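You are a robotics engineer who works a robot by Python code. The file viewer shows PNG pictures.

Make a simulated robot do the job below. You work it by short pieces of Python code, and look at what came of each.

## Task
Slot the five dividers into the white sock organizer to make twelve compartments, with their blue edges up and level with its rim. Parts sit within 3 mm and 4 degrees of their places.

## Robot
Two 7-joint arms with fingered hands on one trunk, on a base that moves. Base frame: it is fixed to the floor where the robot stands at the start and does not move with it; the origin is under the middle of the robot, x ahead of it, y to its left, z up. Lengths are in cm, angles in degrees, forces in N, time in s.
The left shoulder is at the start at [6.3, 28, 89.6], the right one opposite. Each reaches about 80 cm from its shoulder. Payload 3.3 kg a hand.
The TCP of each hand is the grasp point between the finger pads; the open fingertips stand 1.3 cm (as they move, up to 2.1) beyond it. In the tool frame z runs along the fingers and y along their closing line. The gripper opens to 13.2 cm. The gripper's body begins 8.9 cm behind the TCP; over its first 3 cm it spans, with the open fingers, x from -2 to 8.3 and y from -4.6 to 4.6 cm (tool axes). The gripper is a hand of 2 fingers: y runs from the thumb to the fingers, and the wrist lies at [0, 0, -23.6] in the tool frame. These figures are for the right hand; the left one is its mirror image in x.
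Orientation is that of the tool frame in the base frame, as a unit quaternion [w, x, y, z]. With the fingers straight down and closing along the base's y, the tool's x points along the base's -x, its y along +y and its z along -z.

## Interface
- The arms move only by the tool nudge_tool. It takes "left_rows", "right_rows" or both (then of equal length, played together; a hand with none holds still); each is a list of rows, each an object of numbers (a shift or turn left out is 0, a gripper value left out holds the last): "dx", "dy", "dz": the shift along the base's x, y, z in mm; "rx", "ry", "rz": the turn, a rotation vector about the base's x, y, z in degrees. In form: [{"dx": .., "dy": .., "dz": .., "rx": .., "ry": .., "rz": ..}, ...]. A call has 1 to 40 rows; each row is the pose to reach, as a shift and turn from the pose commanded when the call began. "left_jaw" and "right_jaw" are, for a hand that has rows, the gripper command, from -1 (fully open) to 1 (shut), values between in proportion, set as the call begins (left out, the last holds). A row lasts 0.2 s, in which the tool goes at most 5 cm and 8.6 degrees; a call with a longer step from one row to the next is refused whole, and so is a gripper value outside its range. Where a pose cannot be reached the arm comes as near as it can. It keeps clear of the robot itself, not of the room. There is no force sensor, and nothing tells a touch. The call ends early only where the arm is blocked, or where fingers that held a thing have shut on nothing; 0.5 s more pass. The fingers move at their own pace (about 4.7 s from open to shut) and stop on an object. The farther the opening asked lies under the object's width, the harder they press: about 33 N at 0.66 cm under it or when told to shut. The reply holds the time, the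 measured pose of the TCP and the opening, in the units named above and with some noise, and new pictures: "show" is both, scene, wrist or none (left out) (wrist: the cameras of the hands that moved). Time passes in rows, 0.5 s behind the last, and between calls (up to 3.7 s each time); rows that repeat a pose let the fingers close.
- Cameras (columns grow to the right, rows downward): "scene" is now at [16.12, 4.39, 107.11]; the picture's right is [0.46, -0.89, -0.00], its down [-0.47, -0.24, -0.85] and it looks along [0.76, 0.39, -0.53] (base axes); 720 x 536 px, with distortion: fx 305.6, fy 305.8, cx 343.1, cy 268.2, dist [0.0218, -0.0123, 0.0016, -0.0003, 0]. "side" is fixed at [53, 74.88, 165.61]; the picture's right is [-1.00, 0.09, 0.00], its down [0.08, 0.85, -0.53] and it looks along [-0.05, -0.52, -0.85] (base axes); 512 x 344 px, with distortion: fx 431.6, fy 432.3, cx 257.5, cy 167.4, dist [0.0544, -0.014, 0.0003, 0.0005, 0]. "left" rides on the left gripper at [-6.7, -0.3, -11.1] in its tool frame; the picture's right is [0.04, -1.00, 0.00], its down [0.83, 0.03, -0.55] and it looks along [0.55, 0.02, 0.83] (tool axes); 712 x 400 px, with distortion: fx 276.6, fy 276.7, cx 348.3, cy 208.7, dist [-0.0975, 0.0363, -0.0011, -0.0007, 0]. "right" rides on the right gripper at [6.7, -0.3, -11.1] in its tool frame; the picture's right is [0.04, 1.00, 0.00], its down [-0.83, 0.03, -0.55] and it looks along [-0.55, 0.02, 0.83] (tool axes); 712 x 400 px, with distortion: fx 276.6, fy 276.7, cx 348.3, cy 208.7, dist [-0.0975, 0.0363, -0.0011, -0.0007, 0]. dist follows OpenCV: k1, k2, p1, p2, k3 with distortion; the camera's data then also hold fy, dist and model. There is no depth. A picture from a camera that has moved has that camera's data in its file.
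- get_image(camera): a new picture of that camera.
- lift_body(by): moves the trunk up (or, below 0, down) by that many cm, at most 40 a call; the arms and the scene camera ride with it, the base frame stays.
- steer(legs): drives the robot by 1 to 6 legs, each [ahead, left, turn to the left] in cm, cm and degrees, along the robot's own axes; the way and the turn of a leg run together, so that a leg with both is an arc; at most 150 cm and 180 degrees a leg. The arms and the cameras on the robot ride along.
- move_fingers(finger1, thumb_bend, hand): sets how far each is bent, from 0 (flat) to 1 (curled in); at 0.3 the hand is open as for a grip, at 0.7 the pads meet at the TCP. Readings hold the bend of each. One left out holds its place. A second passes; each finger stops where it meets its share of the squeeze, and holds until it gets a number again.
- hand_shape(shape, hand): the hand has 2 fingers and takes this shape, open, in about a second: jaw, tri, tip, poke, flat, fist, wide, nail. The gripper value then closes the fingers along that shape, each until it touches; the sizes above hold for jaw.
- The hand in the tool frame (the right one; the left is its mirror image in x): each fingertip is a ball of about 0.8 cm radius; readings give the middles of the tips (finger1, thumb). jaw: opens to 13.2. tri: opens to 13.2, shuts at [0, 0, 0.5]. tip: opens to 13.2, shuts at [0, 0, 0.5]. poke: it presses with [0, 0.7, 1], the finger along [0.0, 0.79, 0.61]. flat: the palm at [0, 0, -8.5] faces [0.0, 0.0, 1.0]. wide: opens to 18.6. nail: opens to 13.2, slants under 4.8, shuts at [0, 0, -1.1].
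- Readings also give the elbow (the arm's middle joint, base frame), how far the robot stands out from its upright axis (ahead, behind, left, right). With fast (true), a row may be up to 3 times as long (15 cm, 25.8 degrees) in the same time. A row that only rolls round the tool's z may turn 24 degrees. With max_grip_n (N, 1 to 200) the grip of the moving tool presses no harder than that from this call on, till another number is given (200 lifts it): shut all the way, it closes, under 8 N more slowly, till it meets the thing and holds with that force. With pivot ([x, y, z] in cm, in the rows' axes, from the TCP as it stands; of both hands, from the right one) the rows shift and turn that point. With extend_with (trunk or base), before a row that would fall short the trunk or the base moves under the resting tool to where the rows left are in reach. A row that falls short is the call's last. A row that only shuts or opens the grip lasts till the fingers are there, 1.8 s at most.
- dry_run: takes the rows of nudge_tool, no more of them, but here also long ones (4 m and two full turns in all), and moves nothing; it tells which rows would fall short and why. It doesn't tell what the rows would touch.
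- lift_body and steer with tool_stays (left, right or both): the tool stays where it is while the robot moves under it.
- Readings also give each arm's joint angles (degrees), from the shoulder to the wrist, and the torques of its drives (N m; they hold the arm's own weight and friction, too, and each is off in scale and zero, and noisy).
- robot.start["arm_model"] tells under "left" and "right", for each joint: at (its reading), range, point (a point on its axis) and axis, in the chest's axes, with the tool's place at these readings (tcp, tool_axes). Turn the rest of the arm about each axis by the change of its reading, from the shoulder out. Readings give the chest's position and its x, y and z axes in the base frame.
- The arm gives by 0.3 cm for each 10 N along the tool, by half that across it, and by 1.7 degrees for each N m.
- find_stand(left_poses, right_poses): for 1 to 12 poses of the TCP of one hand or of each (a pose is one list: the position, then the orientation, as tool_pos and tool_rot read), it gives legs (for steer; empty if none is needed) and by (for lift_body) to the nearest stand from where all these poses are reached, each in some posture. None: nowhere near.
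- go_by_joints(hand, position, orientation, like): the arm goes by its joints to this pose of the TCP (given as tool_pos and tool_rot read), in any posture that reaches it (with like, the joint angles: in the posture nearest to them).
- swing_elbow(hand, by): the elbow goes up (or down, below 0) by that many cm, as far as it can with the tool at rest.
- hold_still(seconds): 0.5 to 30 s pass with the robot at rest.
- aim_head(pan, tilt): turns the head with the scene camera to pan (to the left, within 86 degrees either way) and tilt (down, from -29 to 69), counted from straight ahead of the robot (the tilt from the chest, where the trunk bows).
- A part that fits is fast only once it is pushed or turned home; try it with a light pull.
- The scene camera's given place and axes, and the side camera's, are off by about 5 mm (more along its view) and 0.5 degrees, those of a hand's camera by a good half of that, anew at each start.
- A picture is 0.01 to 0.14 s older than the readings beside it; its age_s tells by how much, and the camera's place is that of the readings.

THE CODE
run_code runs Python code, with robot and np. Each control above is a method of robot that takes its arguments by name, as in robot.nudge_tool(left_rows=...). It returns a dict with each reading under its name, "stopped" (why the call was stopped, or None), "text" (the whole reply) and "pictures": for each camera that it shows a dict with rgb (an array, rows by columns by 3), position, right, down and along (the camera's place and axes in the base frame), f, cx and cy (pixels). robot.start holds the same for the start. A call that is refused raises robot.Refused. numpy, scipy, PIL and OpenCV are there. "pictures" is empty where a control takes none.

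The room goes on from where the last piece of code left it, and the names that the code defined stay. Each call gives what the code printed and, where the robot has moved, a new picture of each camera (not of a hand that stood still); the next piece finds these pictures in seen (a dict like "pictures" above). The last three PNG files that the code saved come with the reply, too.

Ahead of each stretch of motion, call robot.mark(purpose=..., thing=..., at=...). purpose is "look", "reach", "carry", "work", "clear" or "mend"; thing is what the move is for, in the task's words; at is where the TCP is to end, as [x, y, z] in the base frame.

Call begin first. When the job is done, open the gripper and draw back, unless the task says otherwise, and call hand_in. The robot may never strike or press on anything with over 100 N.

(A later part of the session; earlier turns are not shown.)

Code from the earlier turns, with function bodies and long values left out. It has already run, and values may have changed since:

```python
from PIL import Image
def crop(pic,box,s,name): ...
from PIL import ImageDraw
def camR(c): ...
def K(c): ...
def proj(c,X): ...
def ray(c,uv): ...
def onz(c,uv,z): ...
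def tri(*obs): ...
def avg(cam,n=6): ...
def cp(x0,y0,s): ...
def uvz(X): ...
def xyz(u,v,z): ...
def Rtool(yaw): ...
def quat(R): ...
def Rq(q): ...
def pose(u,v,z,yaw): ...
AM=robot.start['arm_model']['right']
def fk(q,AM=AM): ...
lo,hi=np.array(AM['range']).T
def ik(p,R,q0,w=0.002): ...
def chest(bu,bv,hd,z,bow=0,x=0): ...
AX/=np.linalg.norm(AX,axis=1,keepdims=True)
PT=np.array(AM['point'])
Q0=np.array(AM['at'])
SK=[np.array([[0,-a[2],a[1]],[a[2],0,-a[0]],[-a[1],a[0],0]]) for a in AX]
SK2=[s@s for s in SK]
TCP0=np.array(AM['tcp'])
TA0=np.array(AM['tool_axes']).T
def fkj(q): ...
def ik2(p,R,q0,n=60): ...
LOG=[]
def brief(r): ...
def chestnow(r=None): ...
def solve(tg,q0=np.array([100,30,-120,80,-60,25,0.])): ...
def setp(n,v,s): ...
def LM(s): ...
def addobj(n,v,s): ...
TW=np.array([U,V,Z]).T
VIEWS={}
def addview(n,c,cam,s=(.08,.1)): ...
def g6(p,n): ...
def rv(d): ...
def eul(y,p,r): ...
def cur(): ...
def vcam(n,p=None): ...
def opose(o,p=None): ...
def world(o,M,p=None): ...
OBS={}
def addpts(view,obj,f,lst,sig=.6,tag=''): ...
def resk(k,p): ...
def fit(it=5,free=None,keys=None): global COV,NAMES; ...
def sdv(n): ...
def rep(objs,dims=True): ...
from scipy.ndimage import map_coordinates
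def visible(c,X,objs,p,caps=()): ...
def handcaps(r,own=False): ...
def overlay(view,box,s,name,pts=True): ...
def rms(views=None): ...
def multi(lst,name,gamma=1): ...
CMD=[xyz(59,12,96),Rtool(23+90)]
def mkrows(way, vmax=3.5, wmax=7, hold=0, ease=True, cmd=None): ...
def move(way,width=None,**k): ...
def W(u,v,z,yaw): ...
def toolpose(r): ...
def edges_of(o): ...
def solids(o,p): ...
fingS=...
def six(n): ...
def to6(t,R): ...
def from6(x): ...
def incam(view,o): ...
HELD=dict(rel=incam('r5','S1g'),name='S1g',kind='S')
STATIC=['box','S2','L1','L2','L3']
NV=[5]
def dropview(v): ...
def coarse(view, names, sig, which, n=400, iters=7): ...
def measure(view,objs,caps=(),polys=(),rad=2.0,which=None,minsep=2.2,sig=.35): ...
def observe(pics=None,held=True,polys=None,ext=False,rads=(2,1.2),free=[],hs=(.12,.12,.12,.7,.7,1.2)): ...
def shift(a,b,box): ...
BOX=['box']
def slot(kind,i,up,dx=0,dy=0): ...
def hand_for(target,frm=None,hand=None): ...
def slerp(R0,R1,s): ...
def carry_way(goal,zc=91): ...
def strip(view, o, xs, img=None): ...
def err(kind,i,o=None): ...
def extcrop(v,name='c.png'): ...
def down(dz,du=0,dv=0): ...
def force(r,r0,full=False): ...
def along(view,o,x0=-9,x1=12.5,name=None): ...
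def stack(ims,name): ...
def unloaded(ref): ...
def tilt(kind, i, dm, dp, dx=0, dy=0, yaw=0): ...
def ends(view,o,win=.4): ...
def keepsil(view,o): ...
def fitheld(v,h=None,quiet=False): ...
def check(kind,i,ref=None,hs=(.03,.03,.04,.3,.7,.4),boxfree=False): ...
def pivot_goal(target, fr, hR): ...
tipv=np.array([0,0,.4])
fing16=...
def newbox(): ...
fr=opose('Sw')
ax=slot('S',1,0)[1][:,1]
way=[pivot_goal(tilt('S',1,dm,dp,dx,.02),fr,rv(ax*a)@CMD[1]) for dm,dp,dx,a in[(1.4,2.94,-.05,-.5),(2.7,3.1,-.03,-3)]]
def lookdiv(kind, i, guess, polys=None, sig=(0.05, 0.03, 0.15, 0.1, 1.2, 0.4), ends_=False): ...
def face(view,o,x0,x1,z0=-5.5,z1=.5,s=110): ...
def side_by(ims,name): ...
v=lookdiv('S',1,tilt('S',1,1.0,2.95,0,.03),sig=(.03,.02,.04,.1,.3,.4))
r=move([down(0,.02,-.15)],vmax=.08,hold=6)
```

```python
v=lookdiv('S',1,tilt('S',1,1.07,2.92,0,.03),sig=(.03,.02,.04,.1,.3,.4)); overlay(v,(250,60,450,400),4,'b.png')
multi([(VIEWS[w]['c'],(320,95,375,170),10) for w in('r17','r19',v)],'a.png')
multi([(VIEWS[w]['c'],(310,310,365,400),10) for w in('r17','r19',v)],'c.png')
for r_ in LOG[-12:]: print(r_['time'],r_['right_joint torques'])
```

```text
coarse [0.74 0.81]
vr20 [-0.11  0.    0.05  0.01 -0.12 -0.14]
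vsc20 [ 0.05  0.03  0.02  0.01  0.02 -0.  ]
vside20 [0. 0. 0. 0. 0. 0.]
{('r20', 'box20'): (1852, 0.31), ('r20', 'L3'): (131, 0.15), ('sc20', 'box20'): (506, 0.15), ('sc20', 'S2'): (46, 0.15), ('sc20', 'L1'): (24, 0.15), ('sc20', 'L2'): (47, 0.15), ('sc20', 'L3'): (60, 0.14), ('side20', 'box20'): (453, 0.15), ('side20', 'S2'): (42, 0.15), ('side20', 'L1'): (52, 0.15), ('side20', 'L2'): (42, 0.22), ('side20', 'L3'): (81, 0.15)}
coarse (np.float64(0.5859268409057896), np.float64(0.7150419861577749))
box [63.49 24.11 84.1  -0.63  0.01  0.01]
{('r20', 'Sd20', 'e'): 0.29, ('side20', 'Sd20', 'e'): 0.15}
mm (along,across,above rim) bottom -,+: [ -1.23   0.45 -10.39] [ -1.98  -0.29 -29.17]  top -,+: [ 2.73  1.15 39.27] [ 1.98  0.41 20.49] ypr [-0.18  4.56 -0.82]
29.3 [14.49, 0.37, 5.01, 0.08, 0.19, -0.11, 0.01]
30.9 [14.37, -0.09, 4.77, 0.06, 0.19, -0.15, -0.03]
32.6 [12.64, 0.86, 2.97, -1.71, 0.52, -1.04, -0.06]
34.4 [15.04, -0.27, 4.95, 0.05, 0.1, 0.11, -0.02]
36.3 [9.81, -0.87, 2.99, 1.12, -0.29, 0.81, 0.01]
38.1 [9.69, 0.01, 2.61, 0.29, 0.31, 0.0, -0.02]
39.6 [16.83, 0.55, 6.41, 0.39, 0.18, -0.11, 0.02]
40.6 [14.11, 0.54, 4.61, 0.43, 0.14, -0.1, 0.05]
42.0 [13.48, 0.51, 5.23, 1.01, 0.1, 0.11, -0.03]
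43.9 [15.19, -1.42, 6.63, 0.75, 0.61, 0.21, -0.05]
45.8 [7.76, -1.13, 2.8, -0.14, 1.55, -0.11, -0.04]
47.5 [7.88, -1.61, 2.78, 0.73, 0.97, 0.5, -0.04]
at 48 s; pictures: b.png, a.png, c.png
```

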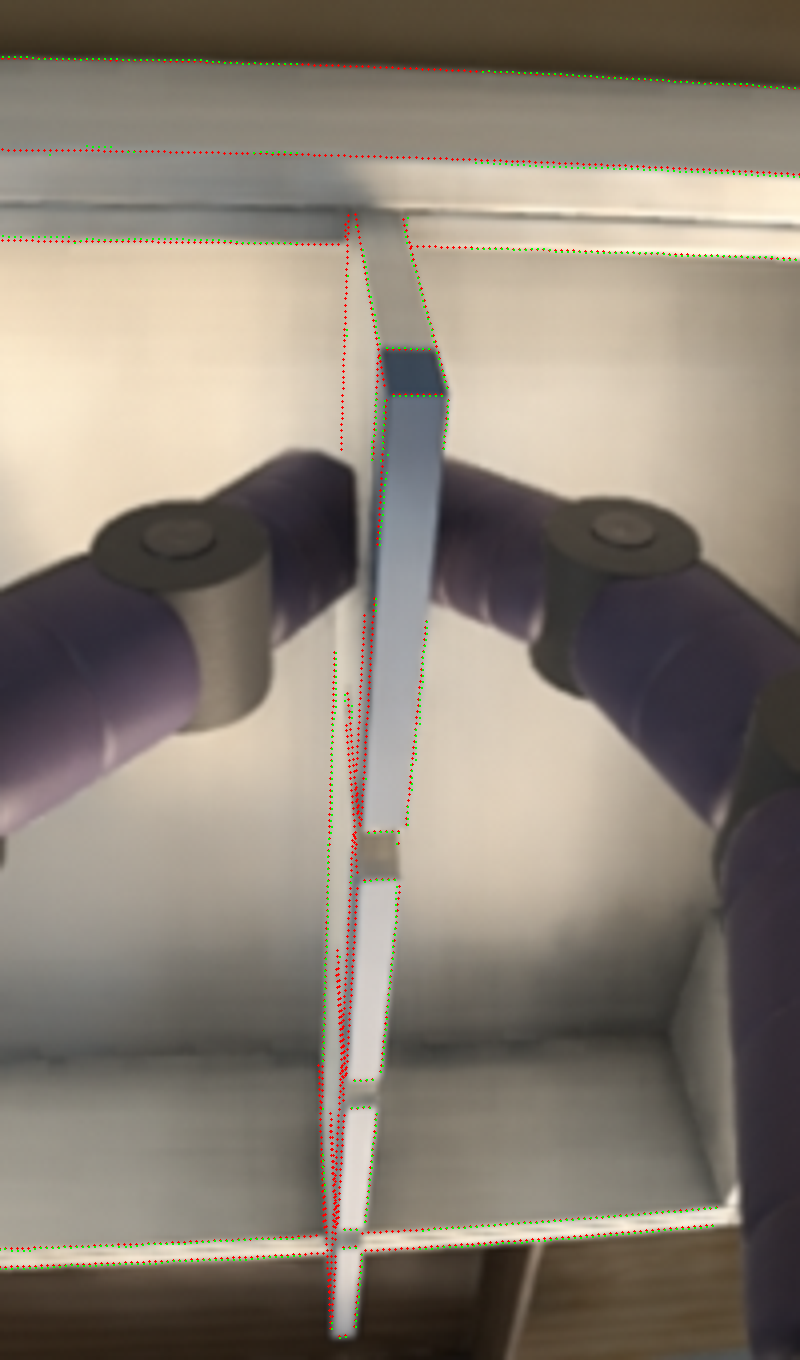

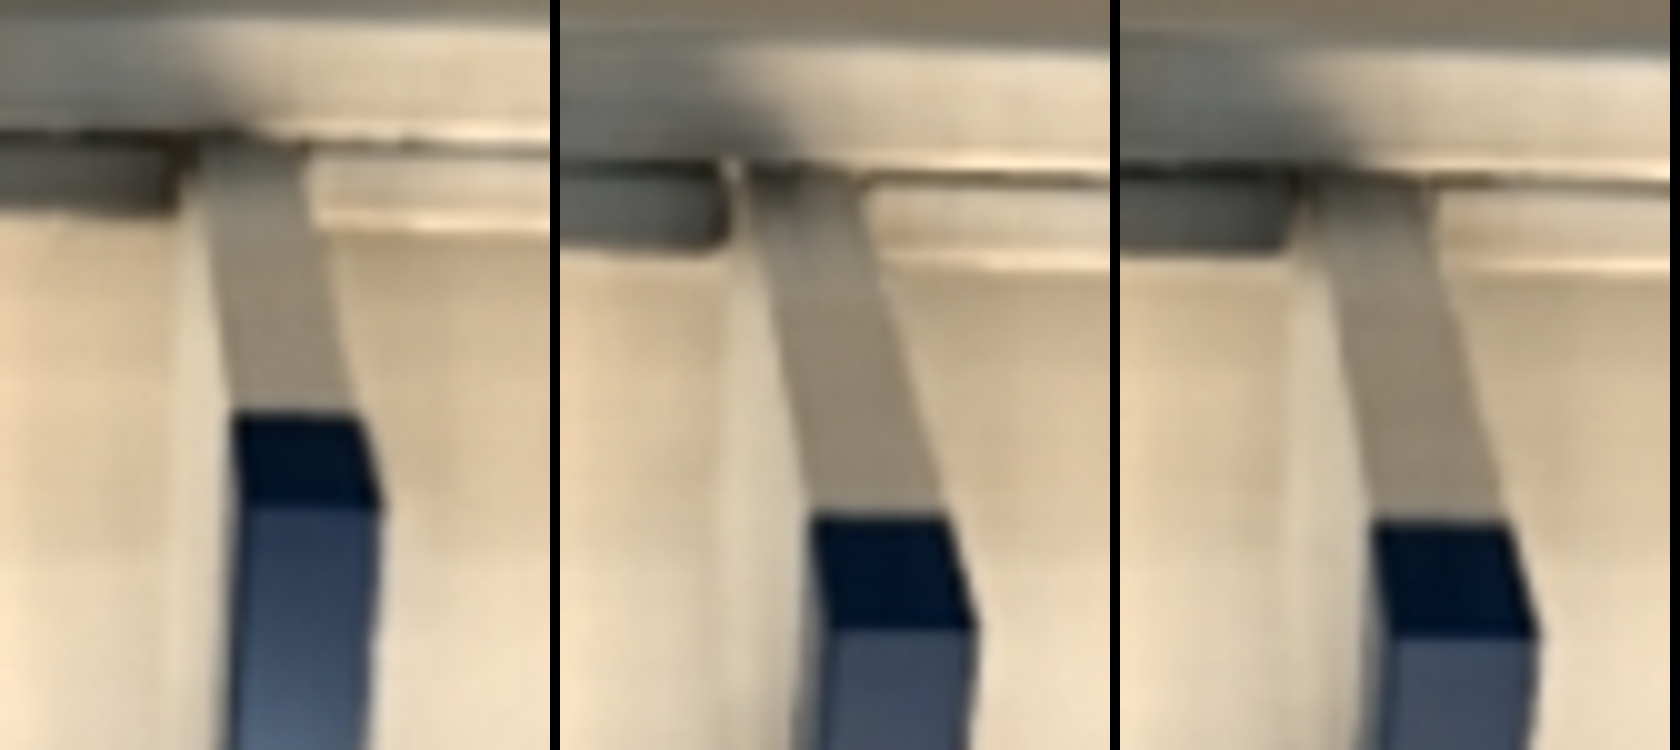

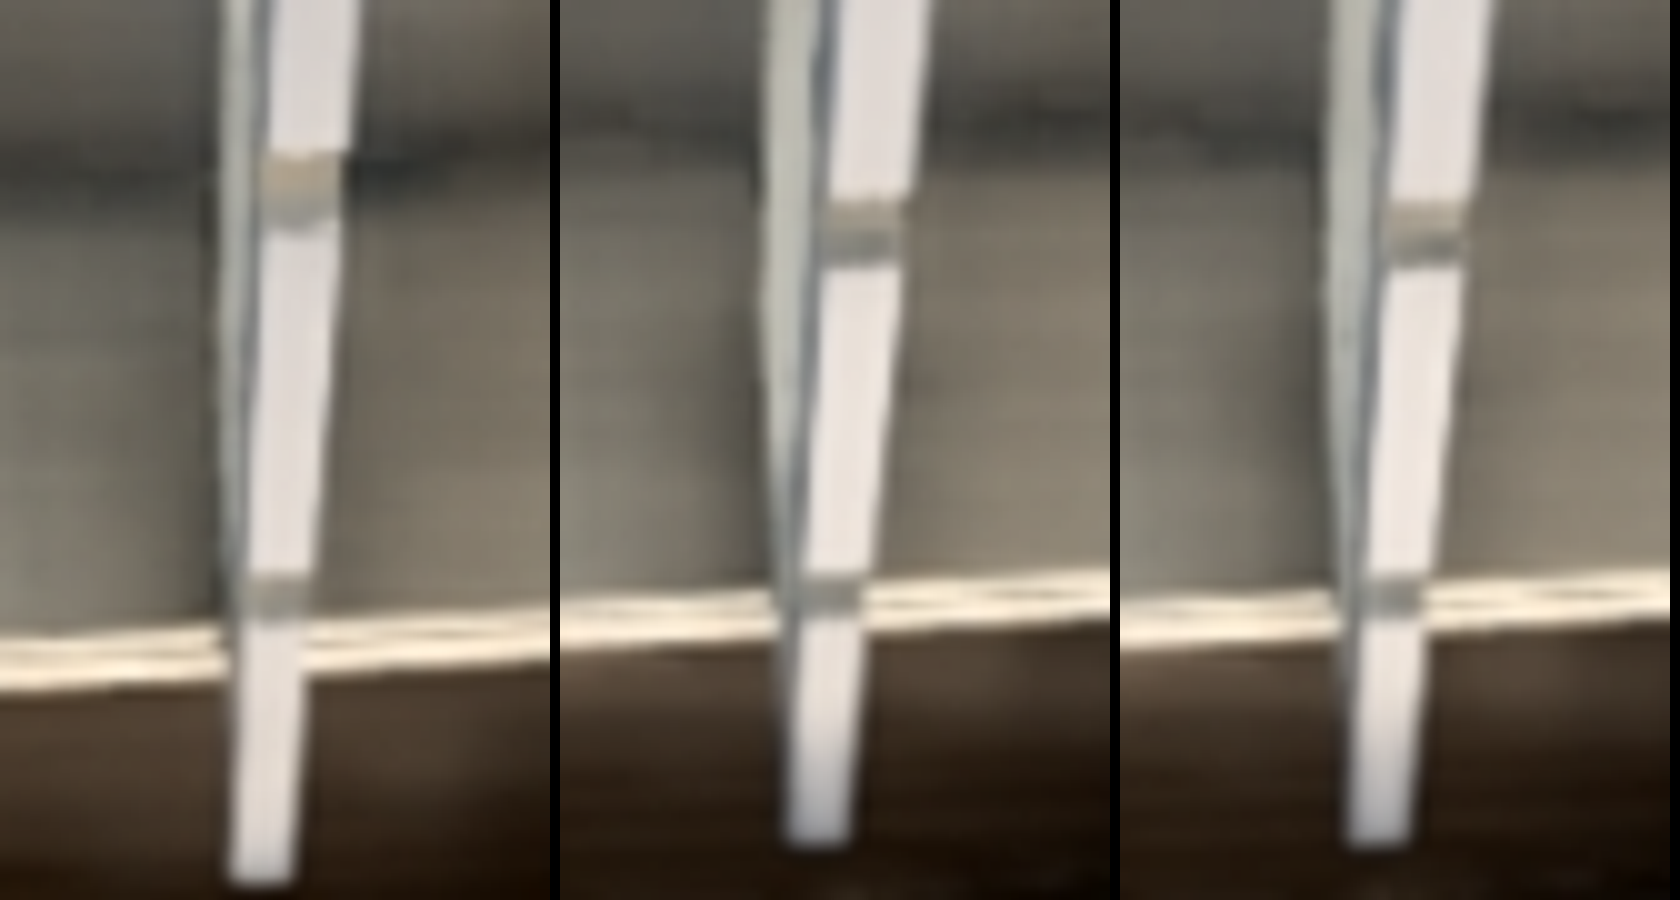

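```python
r=move([down(0,.03,-.25),down(.35,.03,-.36)],vmax=.1,hold=2,max_grip_n=32,width=0); print(force(r,VIEWS['r17']['r']))
```

```text
t 49.8 stop None uvz [55.05 28.86 85.38] yaw-23,p,r [-0.31 -1.53  4.72] w 0.5 q [78.7, 22.5, -101.1, 90.0, -69.7, -13.1, 98.0] tq [5.56, 0.54, -0.13, -0.07, -0.46, 0.11, 0.0]
  rows 11 cmd [54.98 28.54 84.45] meas-cmd [0.07 0.32 0.93] tips [[-0.06, 0.82, 0.46], [0.04, -0.53, 0.15]] chest [2.81, 26.42, 128.02]
[-0.84 -0.12 22.51]
at 50 s; pictures: scene, side
```

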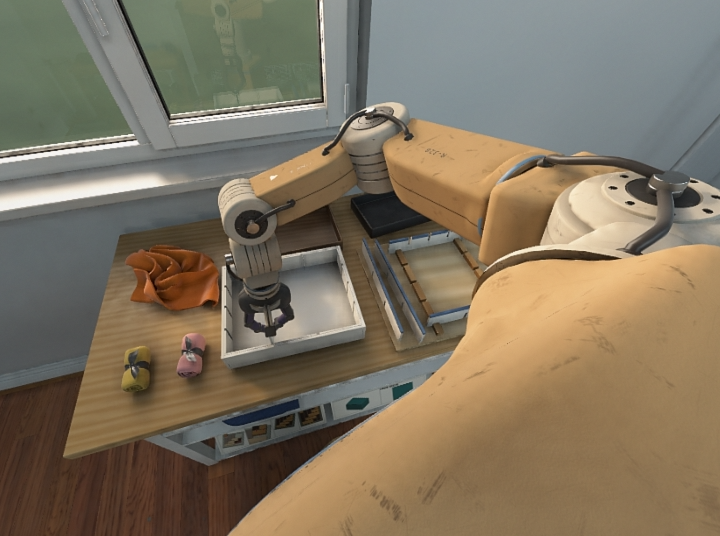

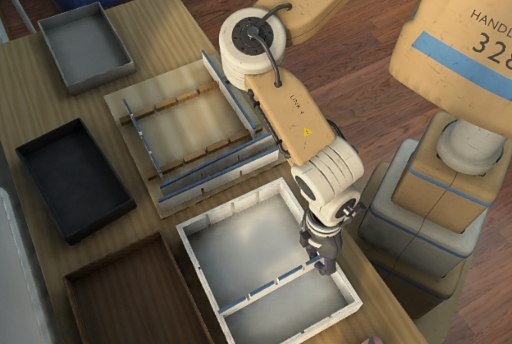

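```python
v=lookdiv('S',1,tilt('S',1,1.1,2.92,0,.02),sig=(.03,.04,.04,.1,.3,.6)); overlay(v,(150,60,550,400),4,'b.png')
multi([(VIEWS[w]['c'],(320,95,375,170),10) for w in('r17','r20',v)],'a.png')
multi([(VIEWS['side'+v[1:]]['c'],(200,230,350,330),10)],'c.png')
```

```text
coarse [0.72 0.81]
vr21 [-0.03 -0.   -0.04  0.15  0.03 -0.01]
vsc21 [ 0.02  0.06  0.07 -0.01 -0.01 -0.  ]
vside21 [-0.  0.  0.  0.  0.  0.]
{('r21', 'box21'): (1843, 0.32), ('r21', 'L3'): (128, 0.15), ('sc21', 'box21'): (510, 0.15), ('sc21', 'S2'): (47, 0.15), ('sc21', 'L1'): (23, 0.16), ('sc21', 'L2'): (46, 0.15), ('sc21', 'L3'): (60, 0.14), ('side21', 'box21'): (458, 0.16), ('side21', 'S2'): (42, 0.15), ('side21', 'L1'): (52, 0.15), ('side21', 'L2'): (42, 0.22), ('side21', 'L3'): (81, 0.15)}
coarse (np.float64(0.6298099903380009), np.float64(0.7209830071391652))
box [63.5  24.11 84.1  -0.63  0.01  0.01]
{('r21', 'Sd21', 'e'): 0.3, ('side21', 'Sd21', 'e'): 0.15}
mm (along,across,above rim) bottom -,+: [ -0.99   0.48 -10.67] [ -1.72  -0.03 -29.22]  top -,+: [ 2.92  0.68 39.  ] [ 2.19  0.17 20.44] ypr [-0.12  4.5  -0.24]
at 50 s; pictures: b.png, a.png, c.png
```

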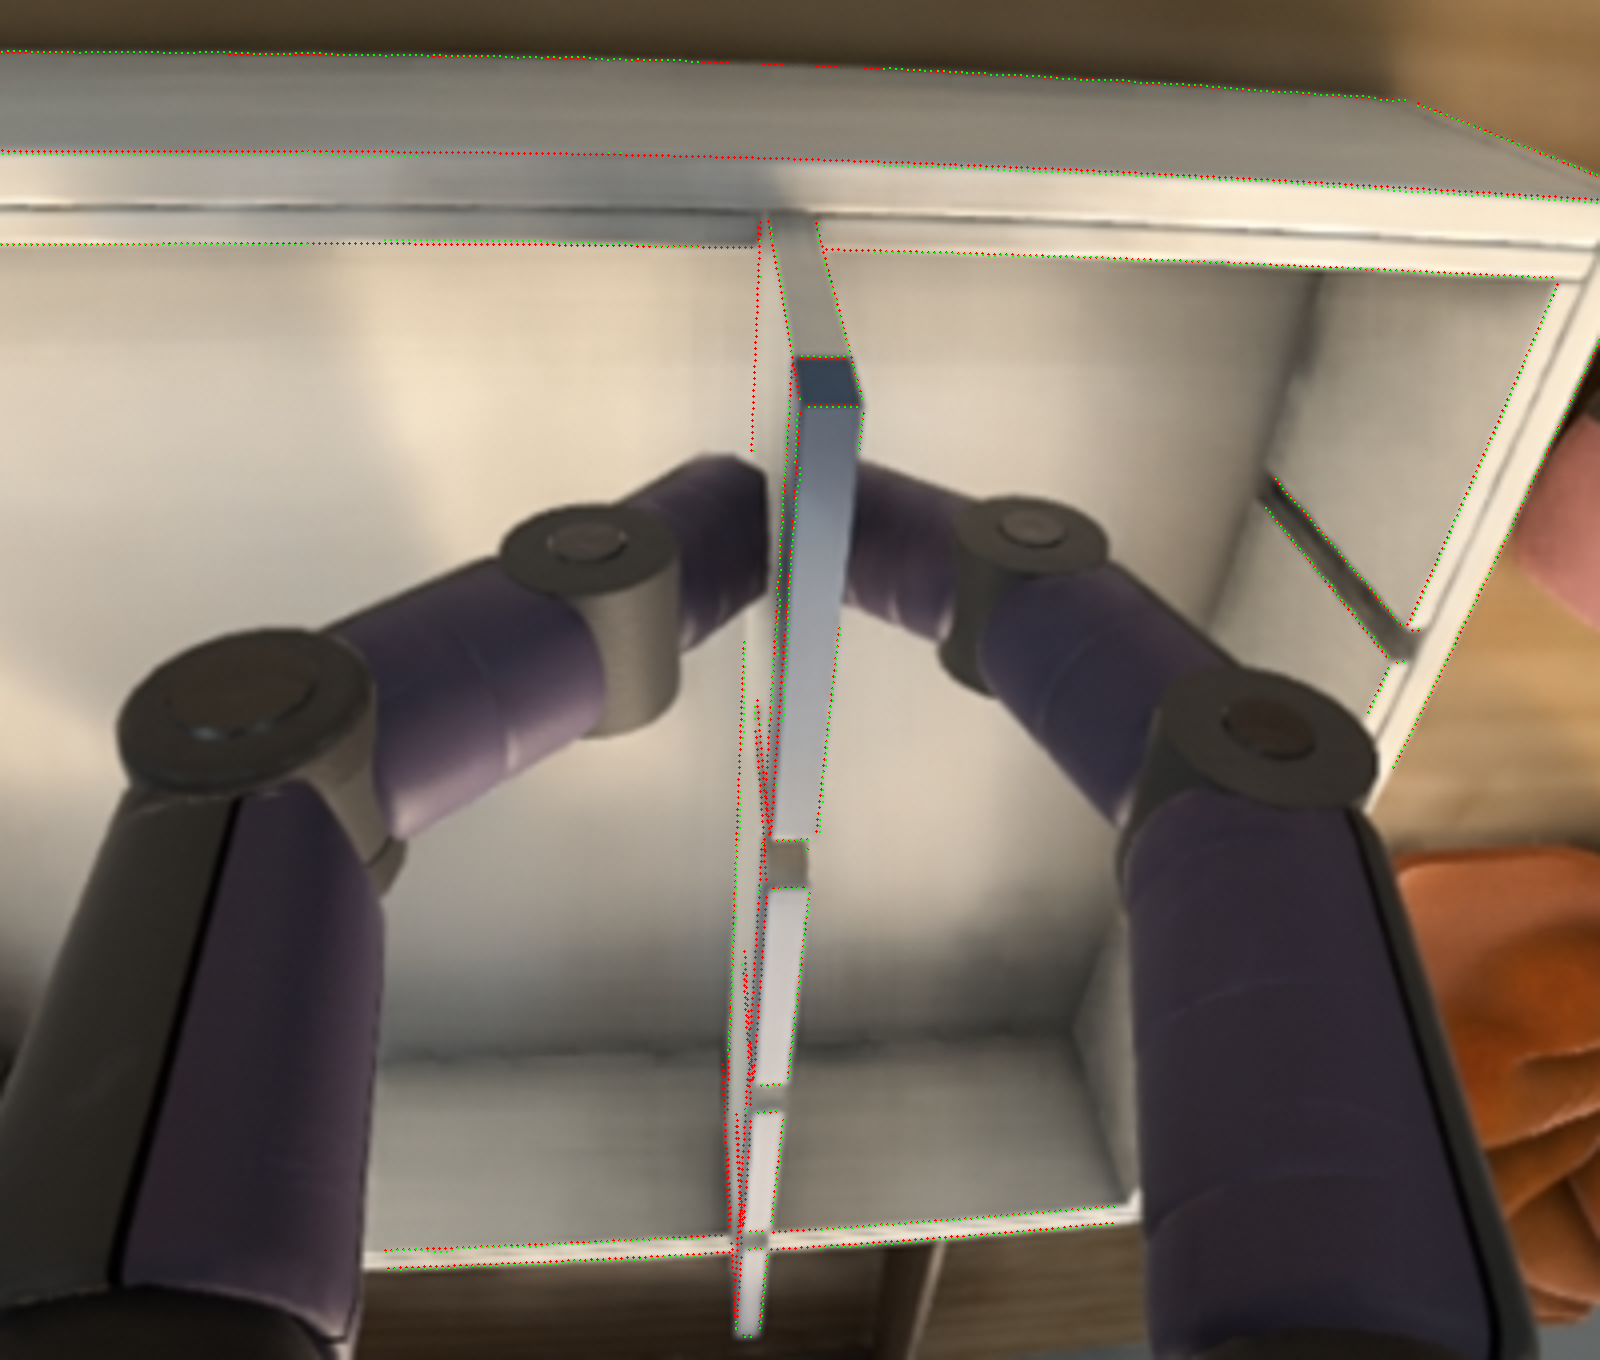

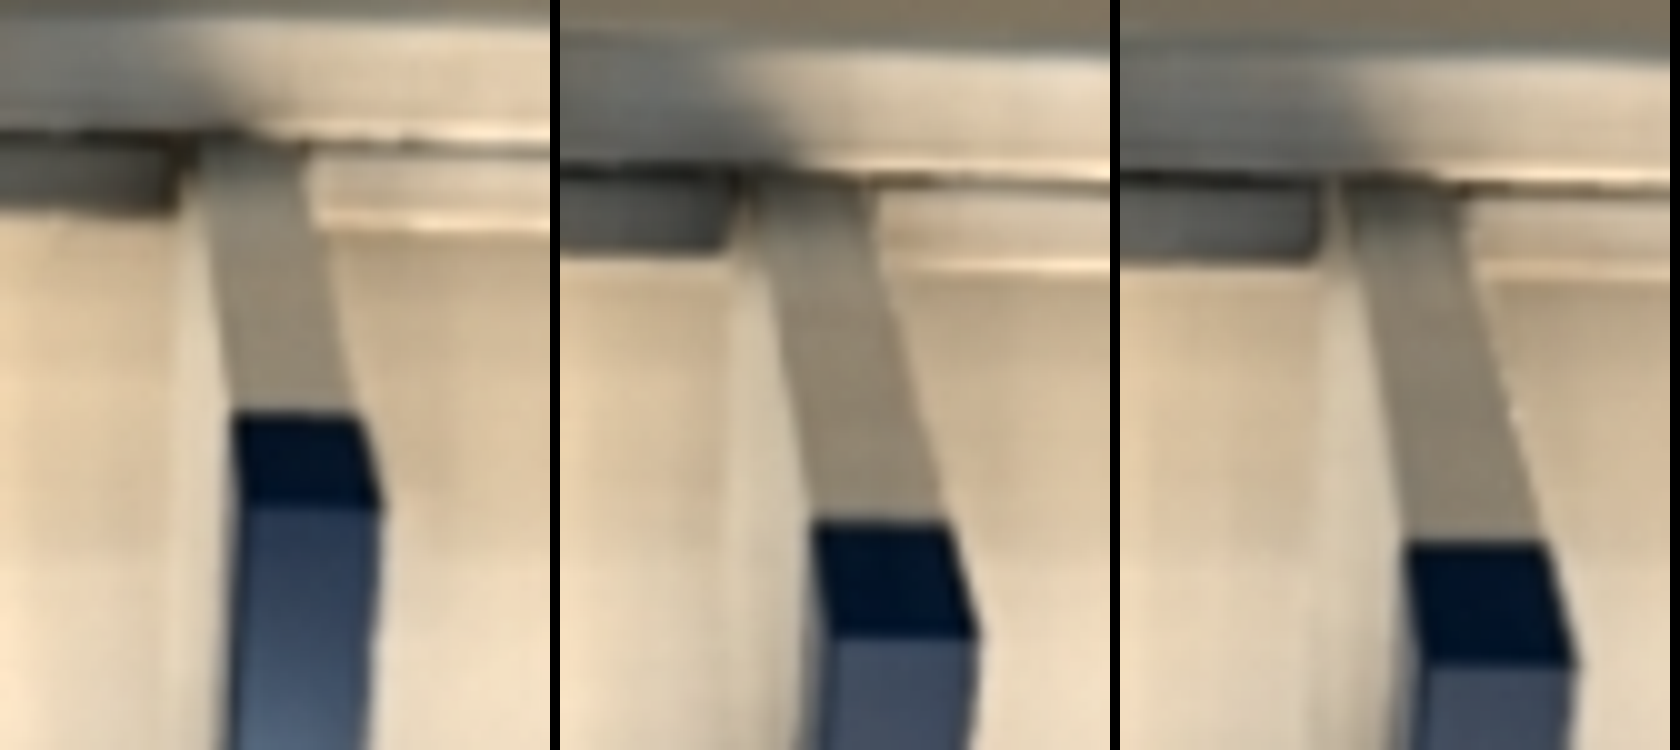

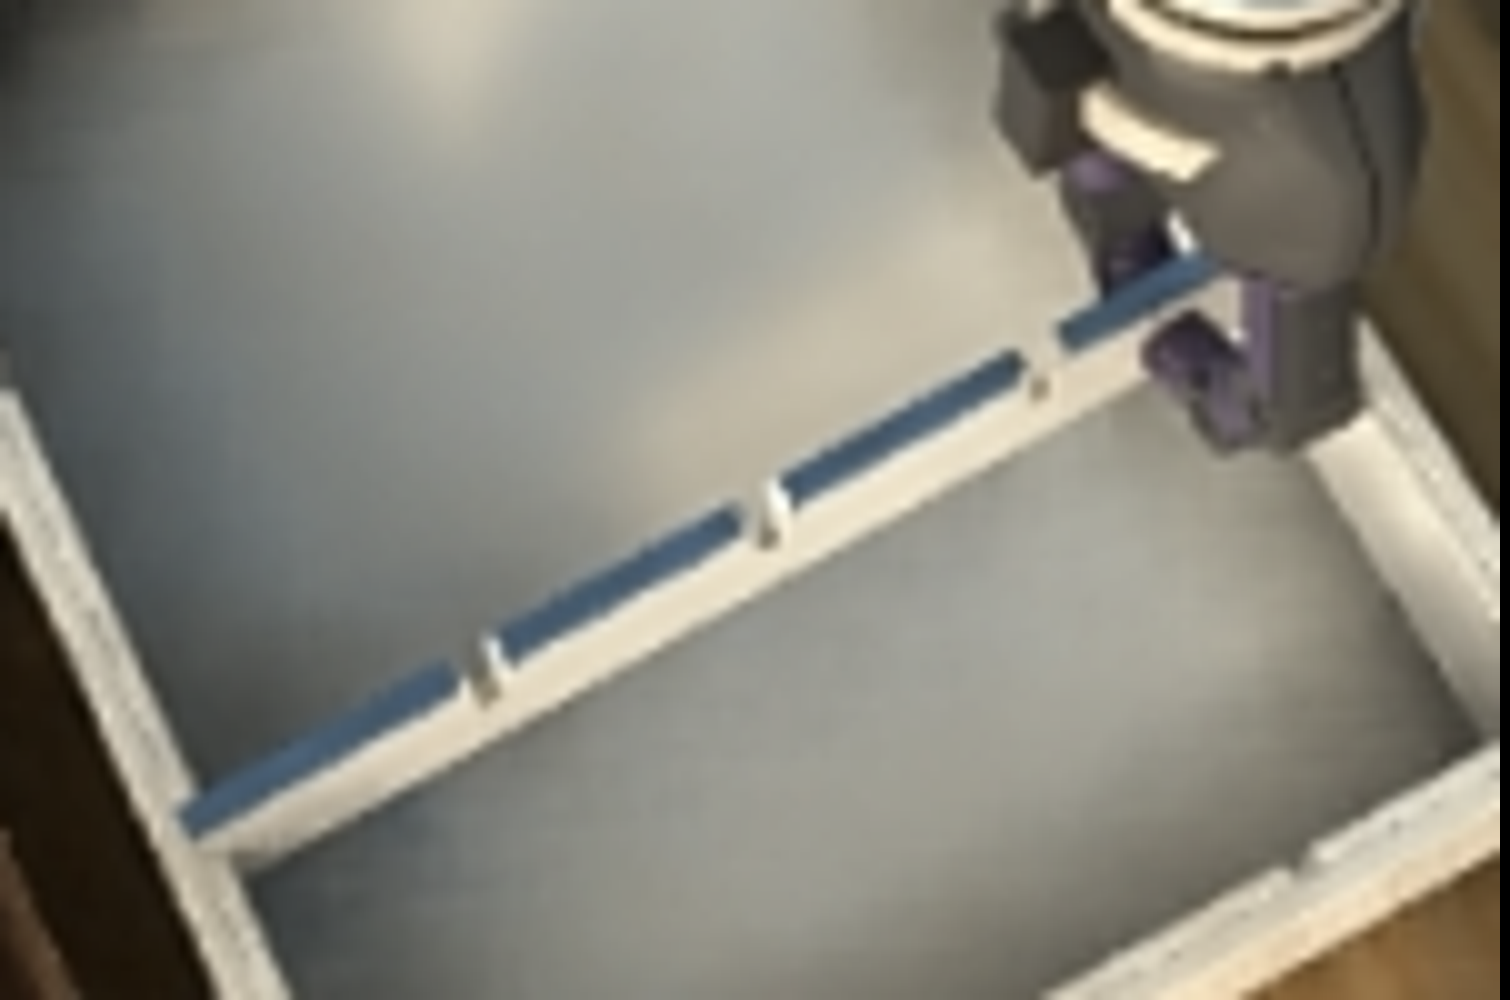

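```python
t0_,R0_=slot('S',1,0); ax=R0_[:,1]
c17=VIEWS['r17']['cmd']; print((c17[0]+c17[1]@tipv-t0_)@R0_)
w1=(t0_+R0_@[-8.5,.04,.95]-CMD[1]@tipv,CMD[1])
hR=rv(ax*-14)@CMD[1]
w2=(t0_+R0_@[8.8,.02,.5]-hR@tipv,hR)
print(uvz(w1[0]-CMD[0]),robot.dry_run(right_rows=mkrows([w1,w2,(w2[0]+[0,0,2],hR),(w2[0]-[0,0,2.5],hR)]))['text'])
robot.mark(purpose='mend',thing='first short divider',at=w2[0].tolist())
r=move([w1],vmax=.4); print(force(r,VIEWS['r17']['r']))
r=move([w1],width=1.6)
r=move([w2],vmax=2.6)
newbox(); addobj('Sw2',g6(cur(),'Sd21'),[1,1,1,3,5,3]); STATIC.append('Sw2')
v=observe(held=False,polys=fing16,ext=True,rads=(2.5,2,1.5,1.2),free=six(BOX[0])+six('Sw2'))
rep([BOX[0],'Sw2'],False); err('S',1,'Sw2'); STATIC.remove('Sw2')
overlay(v,(0,0,600,400),3,'a.png')
```

```text
[-8.48  0.07  1.8 ]
[0.06 0.49 1.  ] every row is in reach
right fingertips at the last pose, as now bent (base frame): [[55.0, 55.6, 82.2], [55.5, 54.3, 82.3]]
t 50.9 stop None uvz [54.98 28.97 85.49] yaw-23,p,r [-0.18 -1.22  4.32] w 0.44 q [79.0, 21.9, -101.0, 89.8, -70.5, -12.8, 98.5] tq [13.41, -1.17, 5.31, 1.06, 0.43, 0.08, -0.03]
  rows 5 cmd [55.04 29.03 85.45] meas-cmd [-0.06 -0.06  0.04] tips [[-0.06, 0.82, 0.46], [-0.03, -0.54, 0.33]] chest [2.85, 26.54, 127.97]
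[ 0.13 -1.27  1.22]
t 52.9 stop None uvz [55.11 28.91 85.25] yaw-23,p,r [-0.18 -1.4   4.05] w 1.45 q [78.8, 21.9, -101.1, 89.5, -70.4, -12.8, 98.3] tq [13.07, 0.4, 5.3, 0.4, 0.16, -0.08, -0.05]
  rows 1 cmd [55.04 29.03 85.45] meas-cmd [ 0.06 -0.13 -0.2 ] tips [[-0.02, 1.58, 0.66], [0.03, -1.57, 0.51]] chest [2.85, 26.58, 127.98]
t 55.2 stop None uvz [72.23 28.86 84.85] yaw-23,p,r [ -0.04 -15.28   4.19] w 1.45 q [81.2, 17.9, -109.0, 57.1, -58.3, -9.5, 72.4] tq [16.03, 0.63, 4.06, -0.58, 0.22, -0.26, 0.0]
  rows 9 cmd [72.24 28.82 84.99] meas-cmd [-0.01  0.04 -0.14] tips [[-0.02, 1.58, 0.66], [0.03, -1.57, 0.51]] chest [2.94, 26.67, 127.9]
coarse [0.48 0.75]
vr22 [-0.07  0.03  0.06  0.09  0.    0.09]
vsc22 [ 0.09  0.07  0.02 -0.01  0.05 -0.05]
vside22 [-0.  0. -0.  0.  0.  0.]
{('r22', 'box22'): (859, 0.47), ('r22', 'Sw2'): (498, 0.29), ('sc22', 'box22'): (566, 0.15), ('sc22', 'S2'): (44, 0.15), ('sc22', 'L1'): (24, 0.16), ('sc22', 'L2'): (43, 0.15), ('sc22', 'L3'): (62, 0.15), ('sc22', 'Sw2'): (52, 0.27), ('side22', 'box22'): (381, 0.15), ('side22', 'S2'): (42, 0.15), ('side22', 'L1'): (38, 0.15), ('side22', 'L2'): (15, 0.3), ('side22', 'L3'): (50, 0.15), ('side22', 'Sw2'): (85, 0.13)}
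box22 [63.5  24.12 84.1  -0.64  0.01  0.01] +- [0.01 0.01 0.   0.03 0.   0.  ]
Sw2 [63.82 28.96 87.12 -0.63  4.78  0.14] +- [0.02 0.01 0.03 0.04 0.1  0.06]
mm (along,across,above rim) bottom -,+: [-1.1   0.32 -9.68] [ -1.92   0.38 -29.32]  top -,+: [ 3.04  0.21 39.97] [ 2.22  0.27 20.33] ypr [0.01 4.77 0.13]
at 55 s; pictures: scene, right, side, a.png
```

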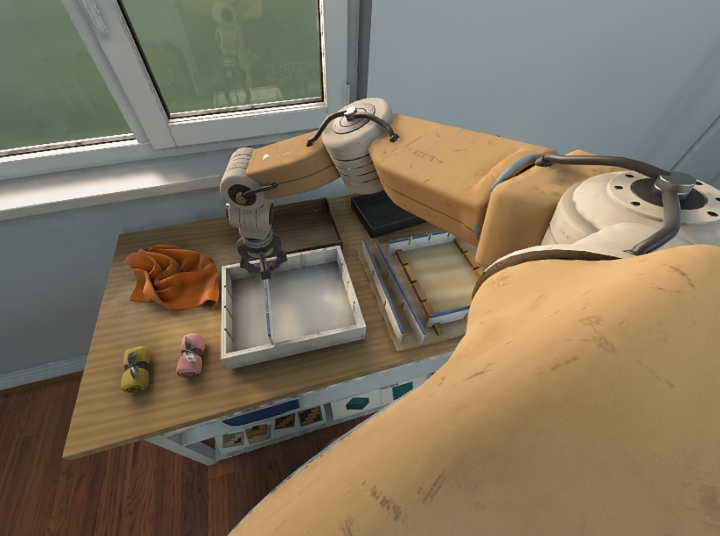

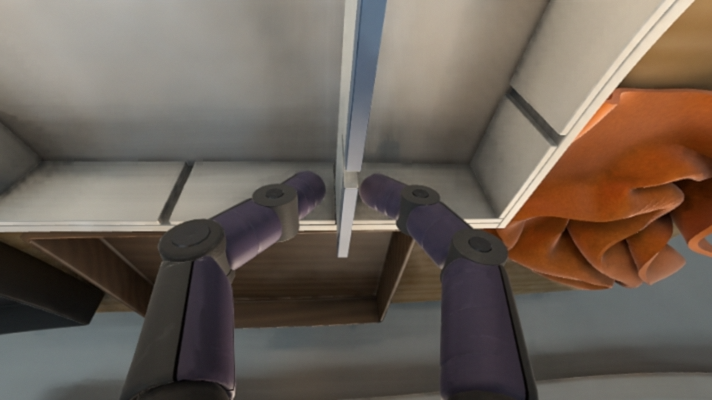

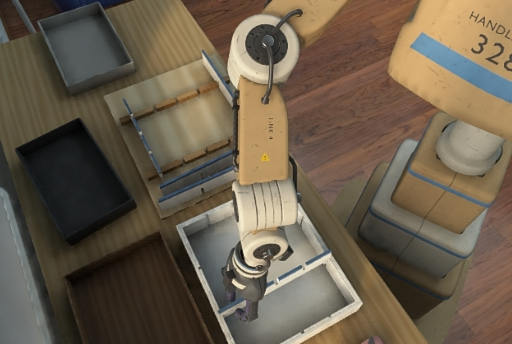

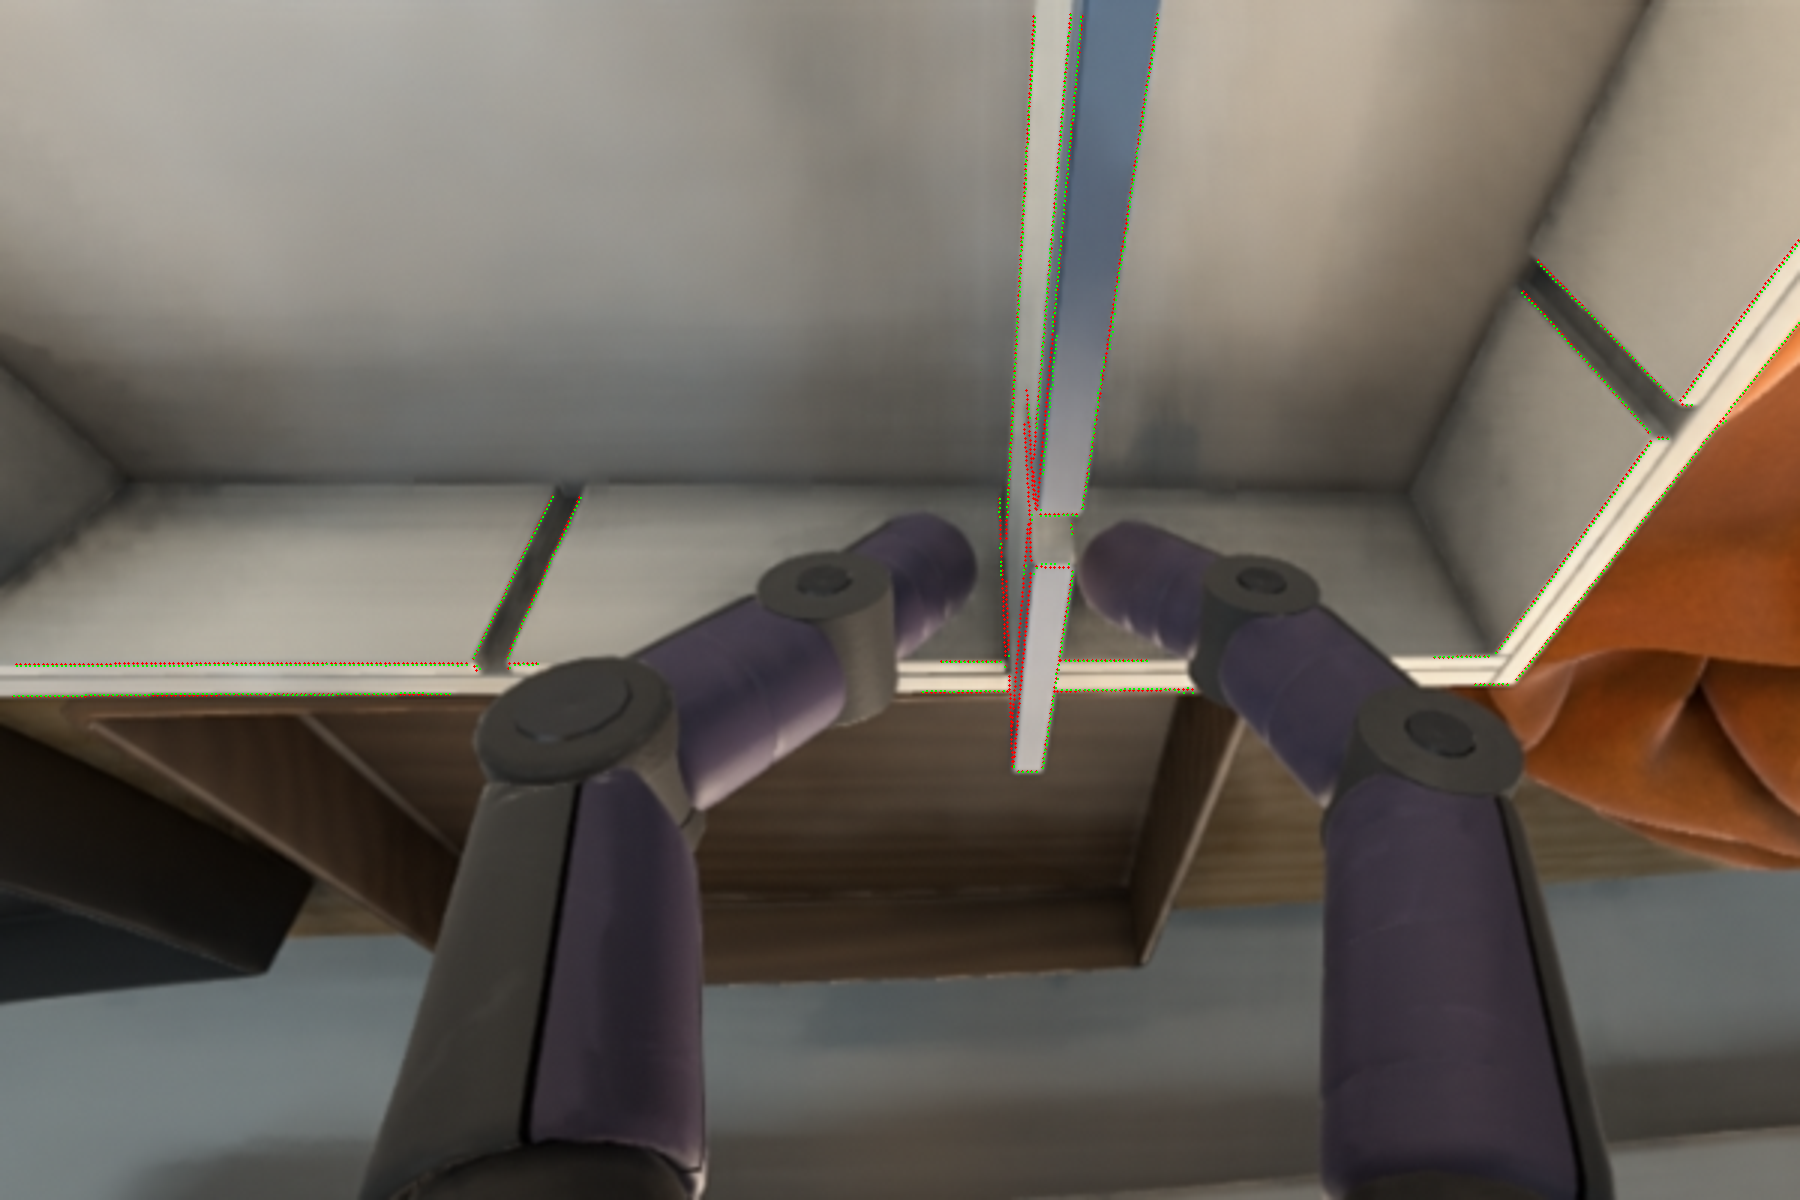

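```python
fr=opose('Sw2')
r=move([tuple(CMD)],width=0,max_grip_n=14); print(force(r,VIEWS['r22']['r']))
way=[pivot_goal(tilt('S',1,dm,dp,dx,.0),fr,rv(ax*a)@CMD[1]) for dm,dp,dx,a in[(1.0,1.6,.05,-3.5)]]
print([uvz(w[0]-CMD[0]) for w in way])
r=move(way,vmax=.35,wmax=1.2); print(force(r,VIEWS['r22']['r']))
P23={k:avg(k,4) for k in ['right','scene','side']}
multi([(VIEWS['side22']['c'],(170,200,370,344),5),(P23['side'],(170,200,370,344),5)],'a.png')
```

```text
t 56.5 stop None uvz [72.22 28.93 84.81] yaw-23,p,r [ -0.04 -15.39   4.17] w 0.08 q [81.2, 17.9, -109.0, 57.2, -58.2, -9.6, 72.4] tq [15.49, 0.82, 3.74, -0.5, -0.14, -0.25, 0.0]
  rows 1 cmd [72.24 28.82 84.99] meas-cmd [-0.03  0.11 -0.18] tips [[-0.11, 0.79, 0.51], [-0.03, -0.8, 0.39]] chest [2.96, 26.71, 127.9]
[0.5  1.08 0.04]
[array([-0.01, -0.03,  1.16])]
t 58.0 stop None uvz [72.31 28.6  86.04] yaw-23,p,r [ -0.15 -18.43   4.06] w 0.03 q [82.5, 19.6, -108.5, 63.1, -59.4, -14.5, 75.5] tq [18.25, -0.2, 5.5, -1.33, 0.66, -0.62, -0.02]
  rows 6 cmd [72.23 28.79 86.14] meas-cmd [ 0.08 -0.19 -0.1 ] tips [[-0.11, 0.79, 0.51], [-0.03, -0.8, 0.39]] chest [2.97, 26.67, 127.9]
[-0.67 -0.81 -4.26]
at 58 s; pictures: scene, right, side
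```

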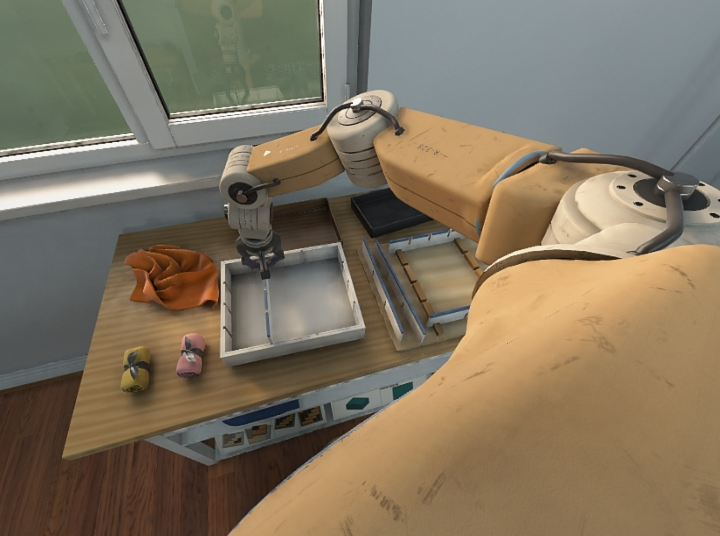

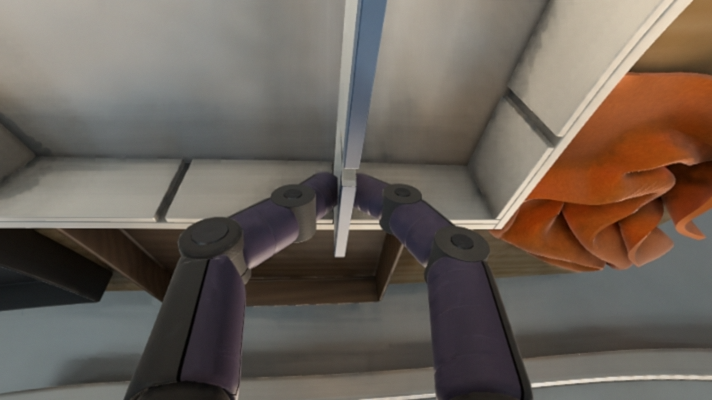

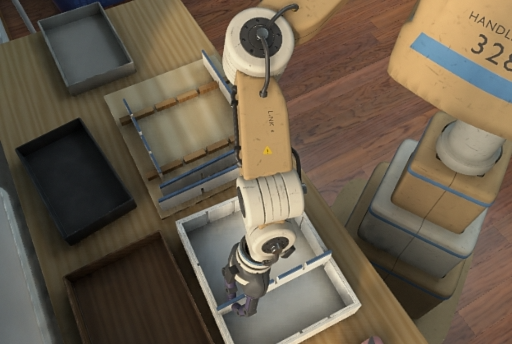

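```python
addobj('boxT',g6(cur(),BOX[0])+[-.3,0,.6,0,-2.8,0],[2,2,2,5,5,5])
addview('sideT',P23['side'],'side');addview('scT',P23['scene'],'scene')
for i,x in enumerate([.06,.06,.03,0,.02,-.01]): setp(f'vscT.{i}',x,.03)
measure('sideT',['boxT'],caps=handcaps(LOG[-1]),which=[]); print(coarse('sideT',six('boxT'),[.15,.15,.1,.5,.4,.4],['boxT']))
for rad in(2,1.5,1):
    for w in('sideT','scT'): measure(w,['boxT'],caps=handcaps(LOG[-1]),rad=rad)
    fit(3,six('boxT')+six('vscT'),[k for k in OBS if k[1]=='boxT'])
rep([BOX[0],'boxT'],False); rms(['sideT','scT'])
def usearm(side):
    global AM,AX,PT,Q0,SK,SK2,TCP0,TA0,lo,hi
    AM=robot.start['arm_model'][side];AX=np.array(AM['axis']);AX/=np.linalg.norm(AX,axis=1,keepdims=True);PT=np.array(AM['point']);Q0=np.array(AM['at'])
    SK=[np.array([[0,-a[2],a[1]],[a[2],0,-a[0]],[-a[1],a[0],0]]) for a in AX];SK2=[s@s for s in SK];TCP0=np.array(AM['tcp']);TA0=np.array(AM['tool_axes']).T;lo,hi=np.array(AM['range']).T
usearm('left');cp_,cR=chestnow()
for u_,z_,pt_ in[(60.5,85.5,38),(60.5,85.5,44),(60.5,89,44),(60.5,84.5,44)]:
    RL=TW@eul(-3,-pt_,0)@np.diag([-1.,1,-1])
    for q0 in([40,30,-40,50,0,0,0.],[4,120,57,70,40,40,37.],[50,20,60,50,0,0,0.]):
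        q,e,m=ik2(cR.T@(xyz(u_,38.9,z_)-cp_),cR.T@RL,np.array(q0),80);print(u_,z_,pt_,q.round(0),round(e,2),round(m),uvz(cR@fkj(q)[3][3]+cp_))
usearm('right'); print(LOG[-1]['left_joint angles'],uvz(LOG[-1]['left_tool_pos']))
```

```text
(np.float64(0.5740434017464744), np.float64(0.8036919272713425))
box22 [63.5  24.12 84.1  -0.64  0.01  0.01] +- [0 0 0 0 0 0]
boxT [63.56 24.04 84.73 -1.61 -3.4   0.16] +- [0.01 0.01 0.03 0.04 0.08 0.08]
{('sideT', 'boxT'): (489, 0.28), ('scT', 'boxT'): (573, 0.16)}
60.5 85.5 38 [ 39. -16. -53.  53. -11. -52. 124.] 0.0 7 [ 20.85  48.76 107.55]
60.5 85.5 38 [ -66.  147.   58.  112.  -40.  -54. -107.] 49.15 0 [ 13.2   72.5  136.86]
60.5 85.5 38 [ 33. -20. -44.  54.  -0. -54. 106.] 0.0 3 [ 19.89  46.29 106.66]
60.5 85.5 44 [ 35. -13. -57.  58.  -4. -48. 122.] 0.0 10 [ 19.12  49.44 105.95]
60.5 85.5 44 [ -66.  147.   60.  118.  -46.  -68. -103.] 51.85 0 [ 13.22  72.45 136.96]
60.5 85.5 44 [ 30. -17. -47.  58.   3. -48. 105.] 0.0 6 [ 18.15  46.82 105.12]
60.5 89 44 [ 35. -13. -54.  66.  -6. -55. 121.] 0.0 10 [ 19.04  49.79 105.9 ]
60.5 89 44 [ -66.  147.   60.  116.  -44.  -61. -105.] 47.65 0 [ 13.22  72.45 136.96]
60.5 89 44 [ 29. -18. -45.  66.   4. -55. 101.] 0.0 5 [ 17.97  46.53 104.99]
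60.5 84.5 44 [ 35. -14. -57.  56.  -3. -45. 122.] 0.0 9 [ 19.21  49.24 106.01]
60.5 84.5 44 [ -66.  147.   60.  127.   20.  -84. -172.] 56.91 0 [ 13.22  72.44 136.97]
60.5 84.5 44 [ 30. -17. -48.  56.   3. -45. 106.] 0.0 6 [ 18.27  46.77 105.22]
[4.2, 146.5, 57.2, 105.6, 68.6, 115.0, 37.0] [ 12.26  47.89 140.17]
at 58 s; pictures: none, as the robot has not moved
```

```python
RL=TW@eul(-3,-44,0)@np.diag([-1.,1,-1])
tB,RB=opose('boxT'); rimP=tB+RB@[-2.9,15.2-.475,0]; print(uvz(rimP))
pre=xyz(47,42,99)
usearm('left');q,e,m=ik2(cR.T@(pre-cp_),cR.T@RL,np.array([40,30,-60,80,0,0,120.]),80);usearm('right');print(q,e,m)
robot.mark(purpose='mend',thing='sock organizer',at=(rimP+[0,0,1]).tolist())
r=robot.go_by_joints(hand='left',position=pre.tolist(),orientation=[float(x) for x in quat(RL)],like=q.tolist()); brief(r); print(r['text'])
```

```text
[61.08 38.84 84.6 ]
[ 13.05  -7.75 -33.88 118.35 -31.78 -88.82 122.2 ] 2.045222469545652e-14 15.253651225854334
Traceback (most recent call last):
  File "code52", line 7, in <module>
    r=robot.go_by_joints(hand='left',position=pre.tolist(),orientation=[float(x) for x in quat(RL)],like=q.tolist()); brief(r); print(r['text'])
Refused: it found no way there; nothing moved
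at 58 s; pictures: scene, side
```

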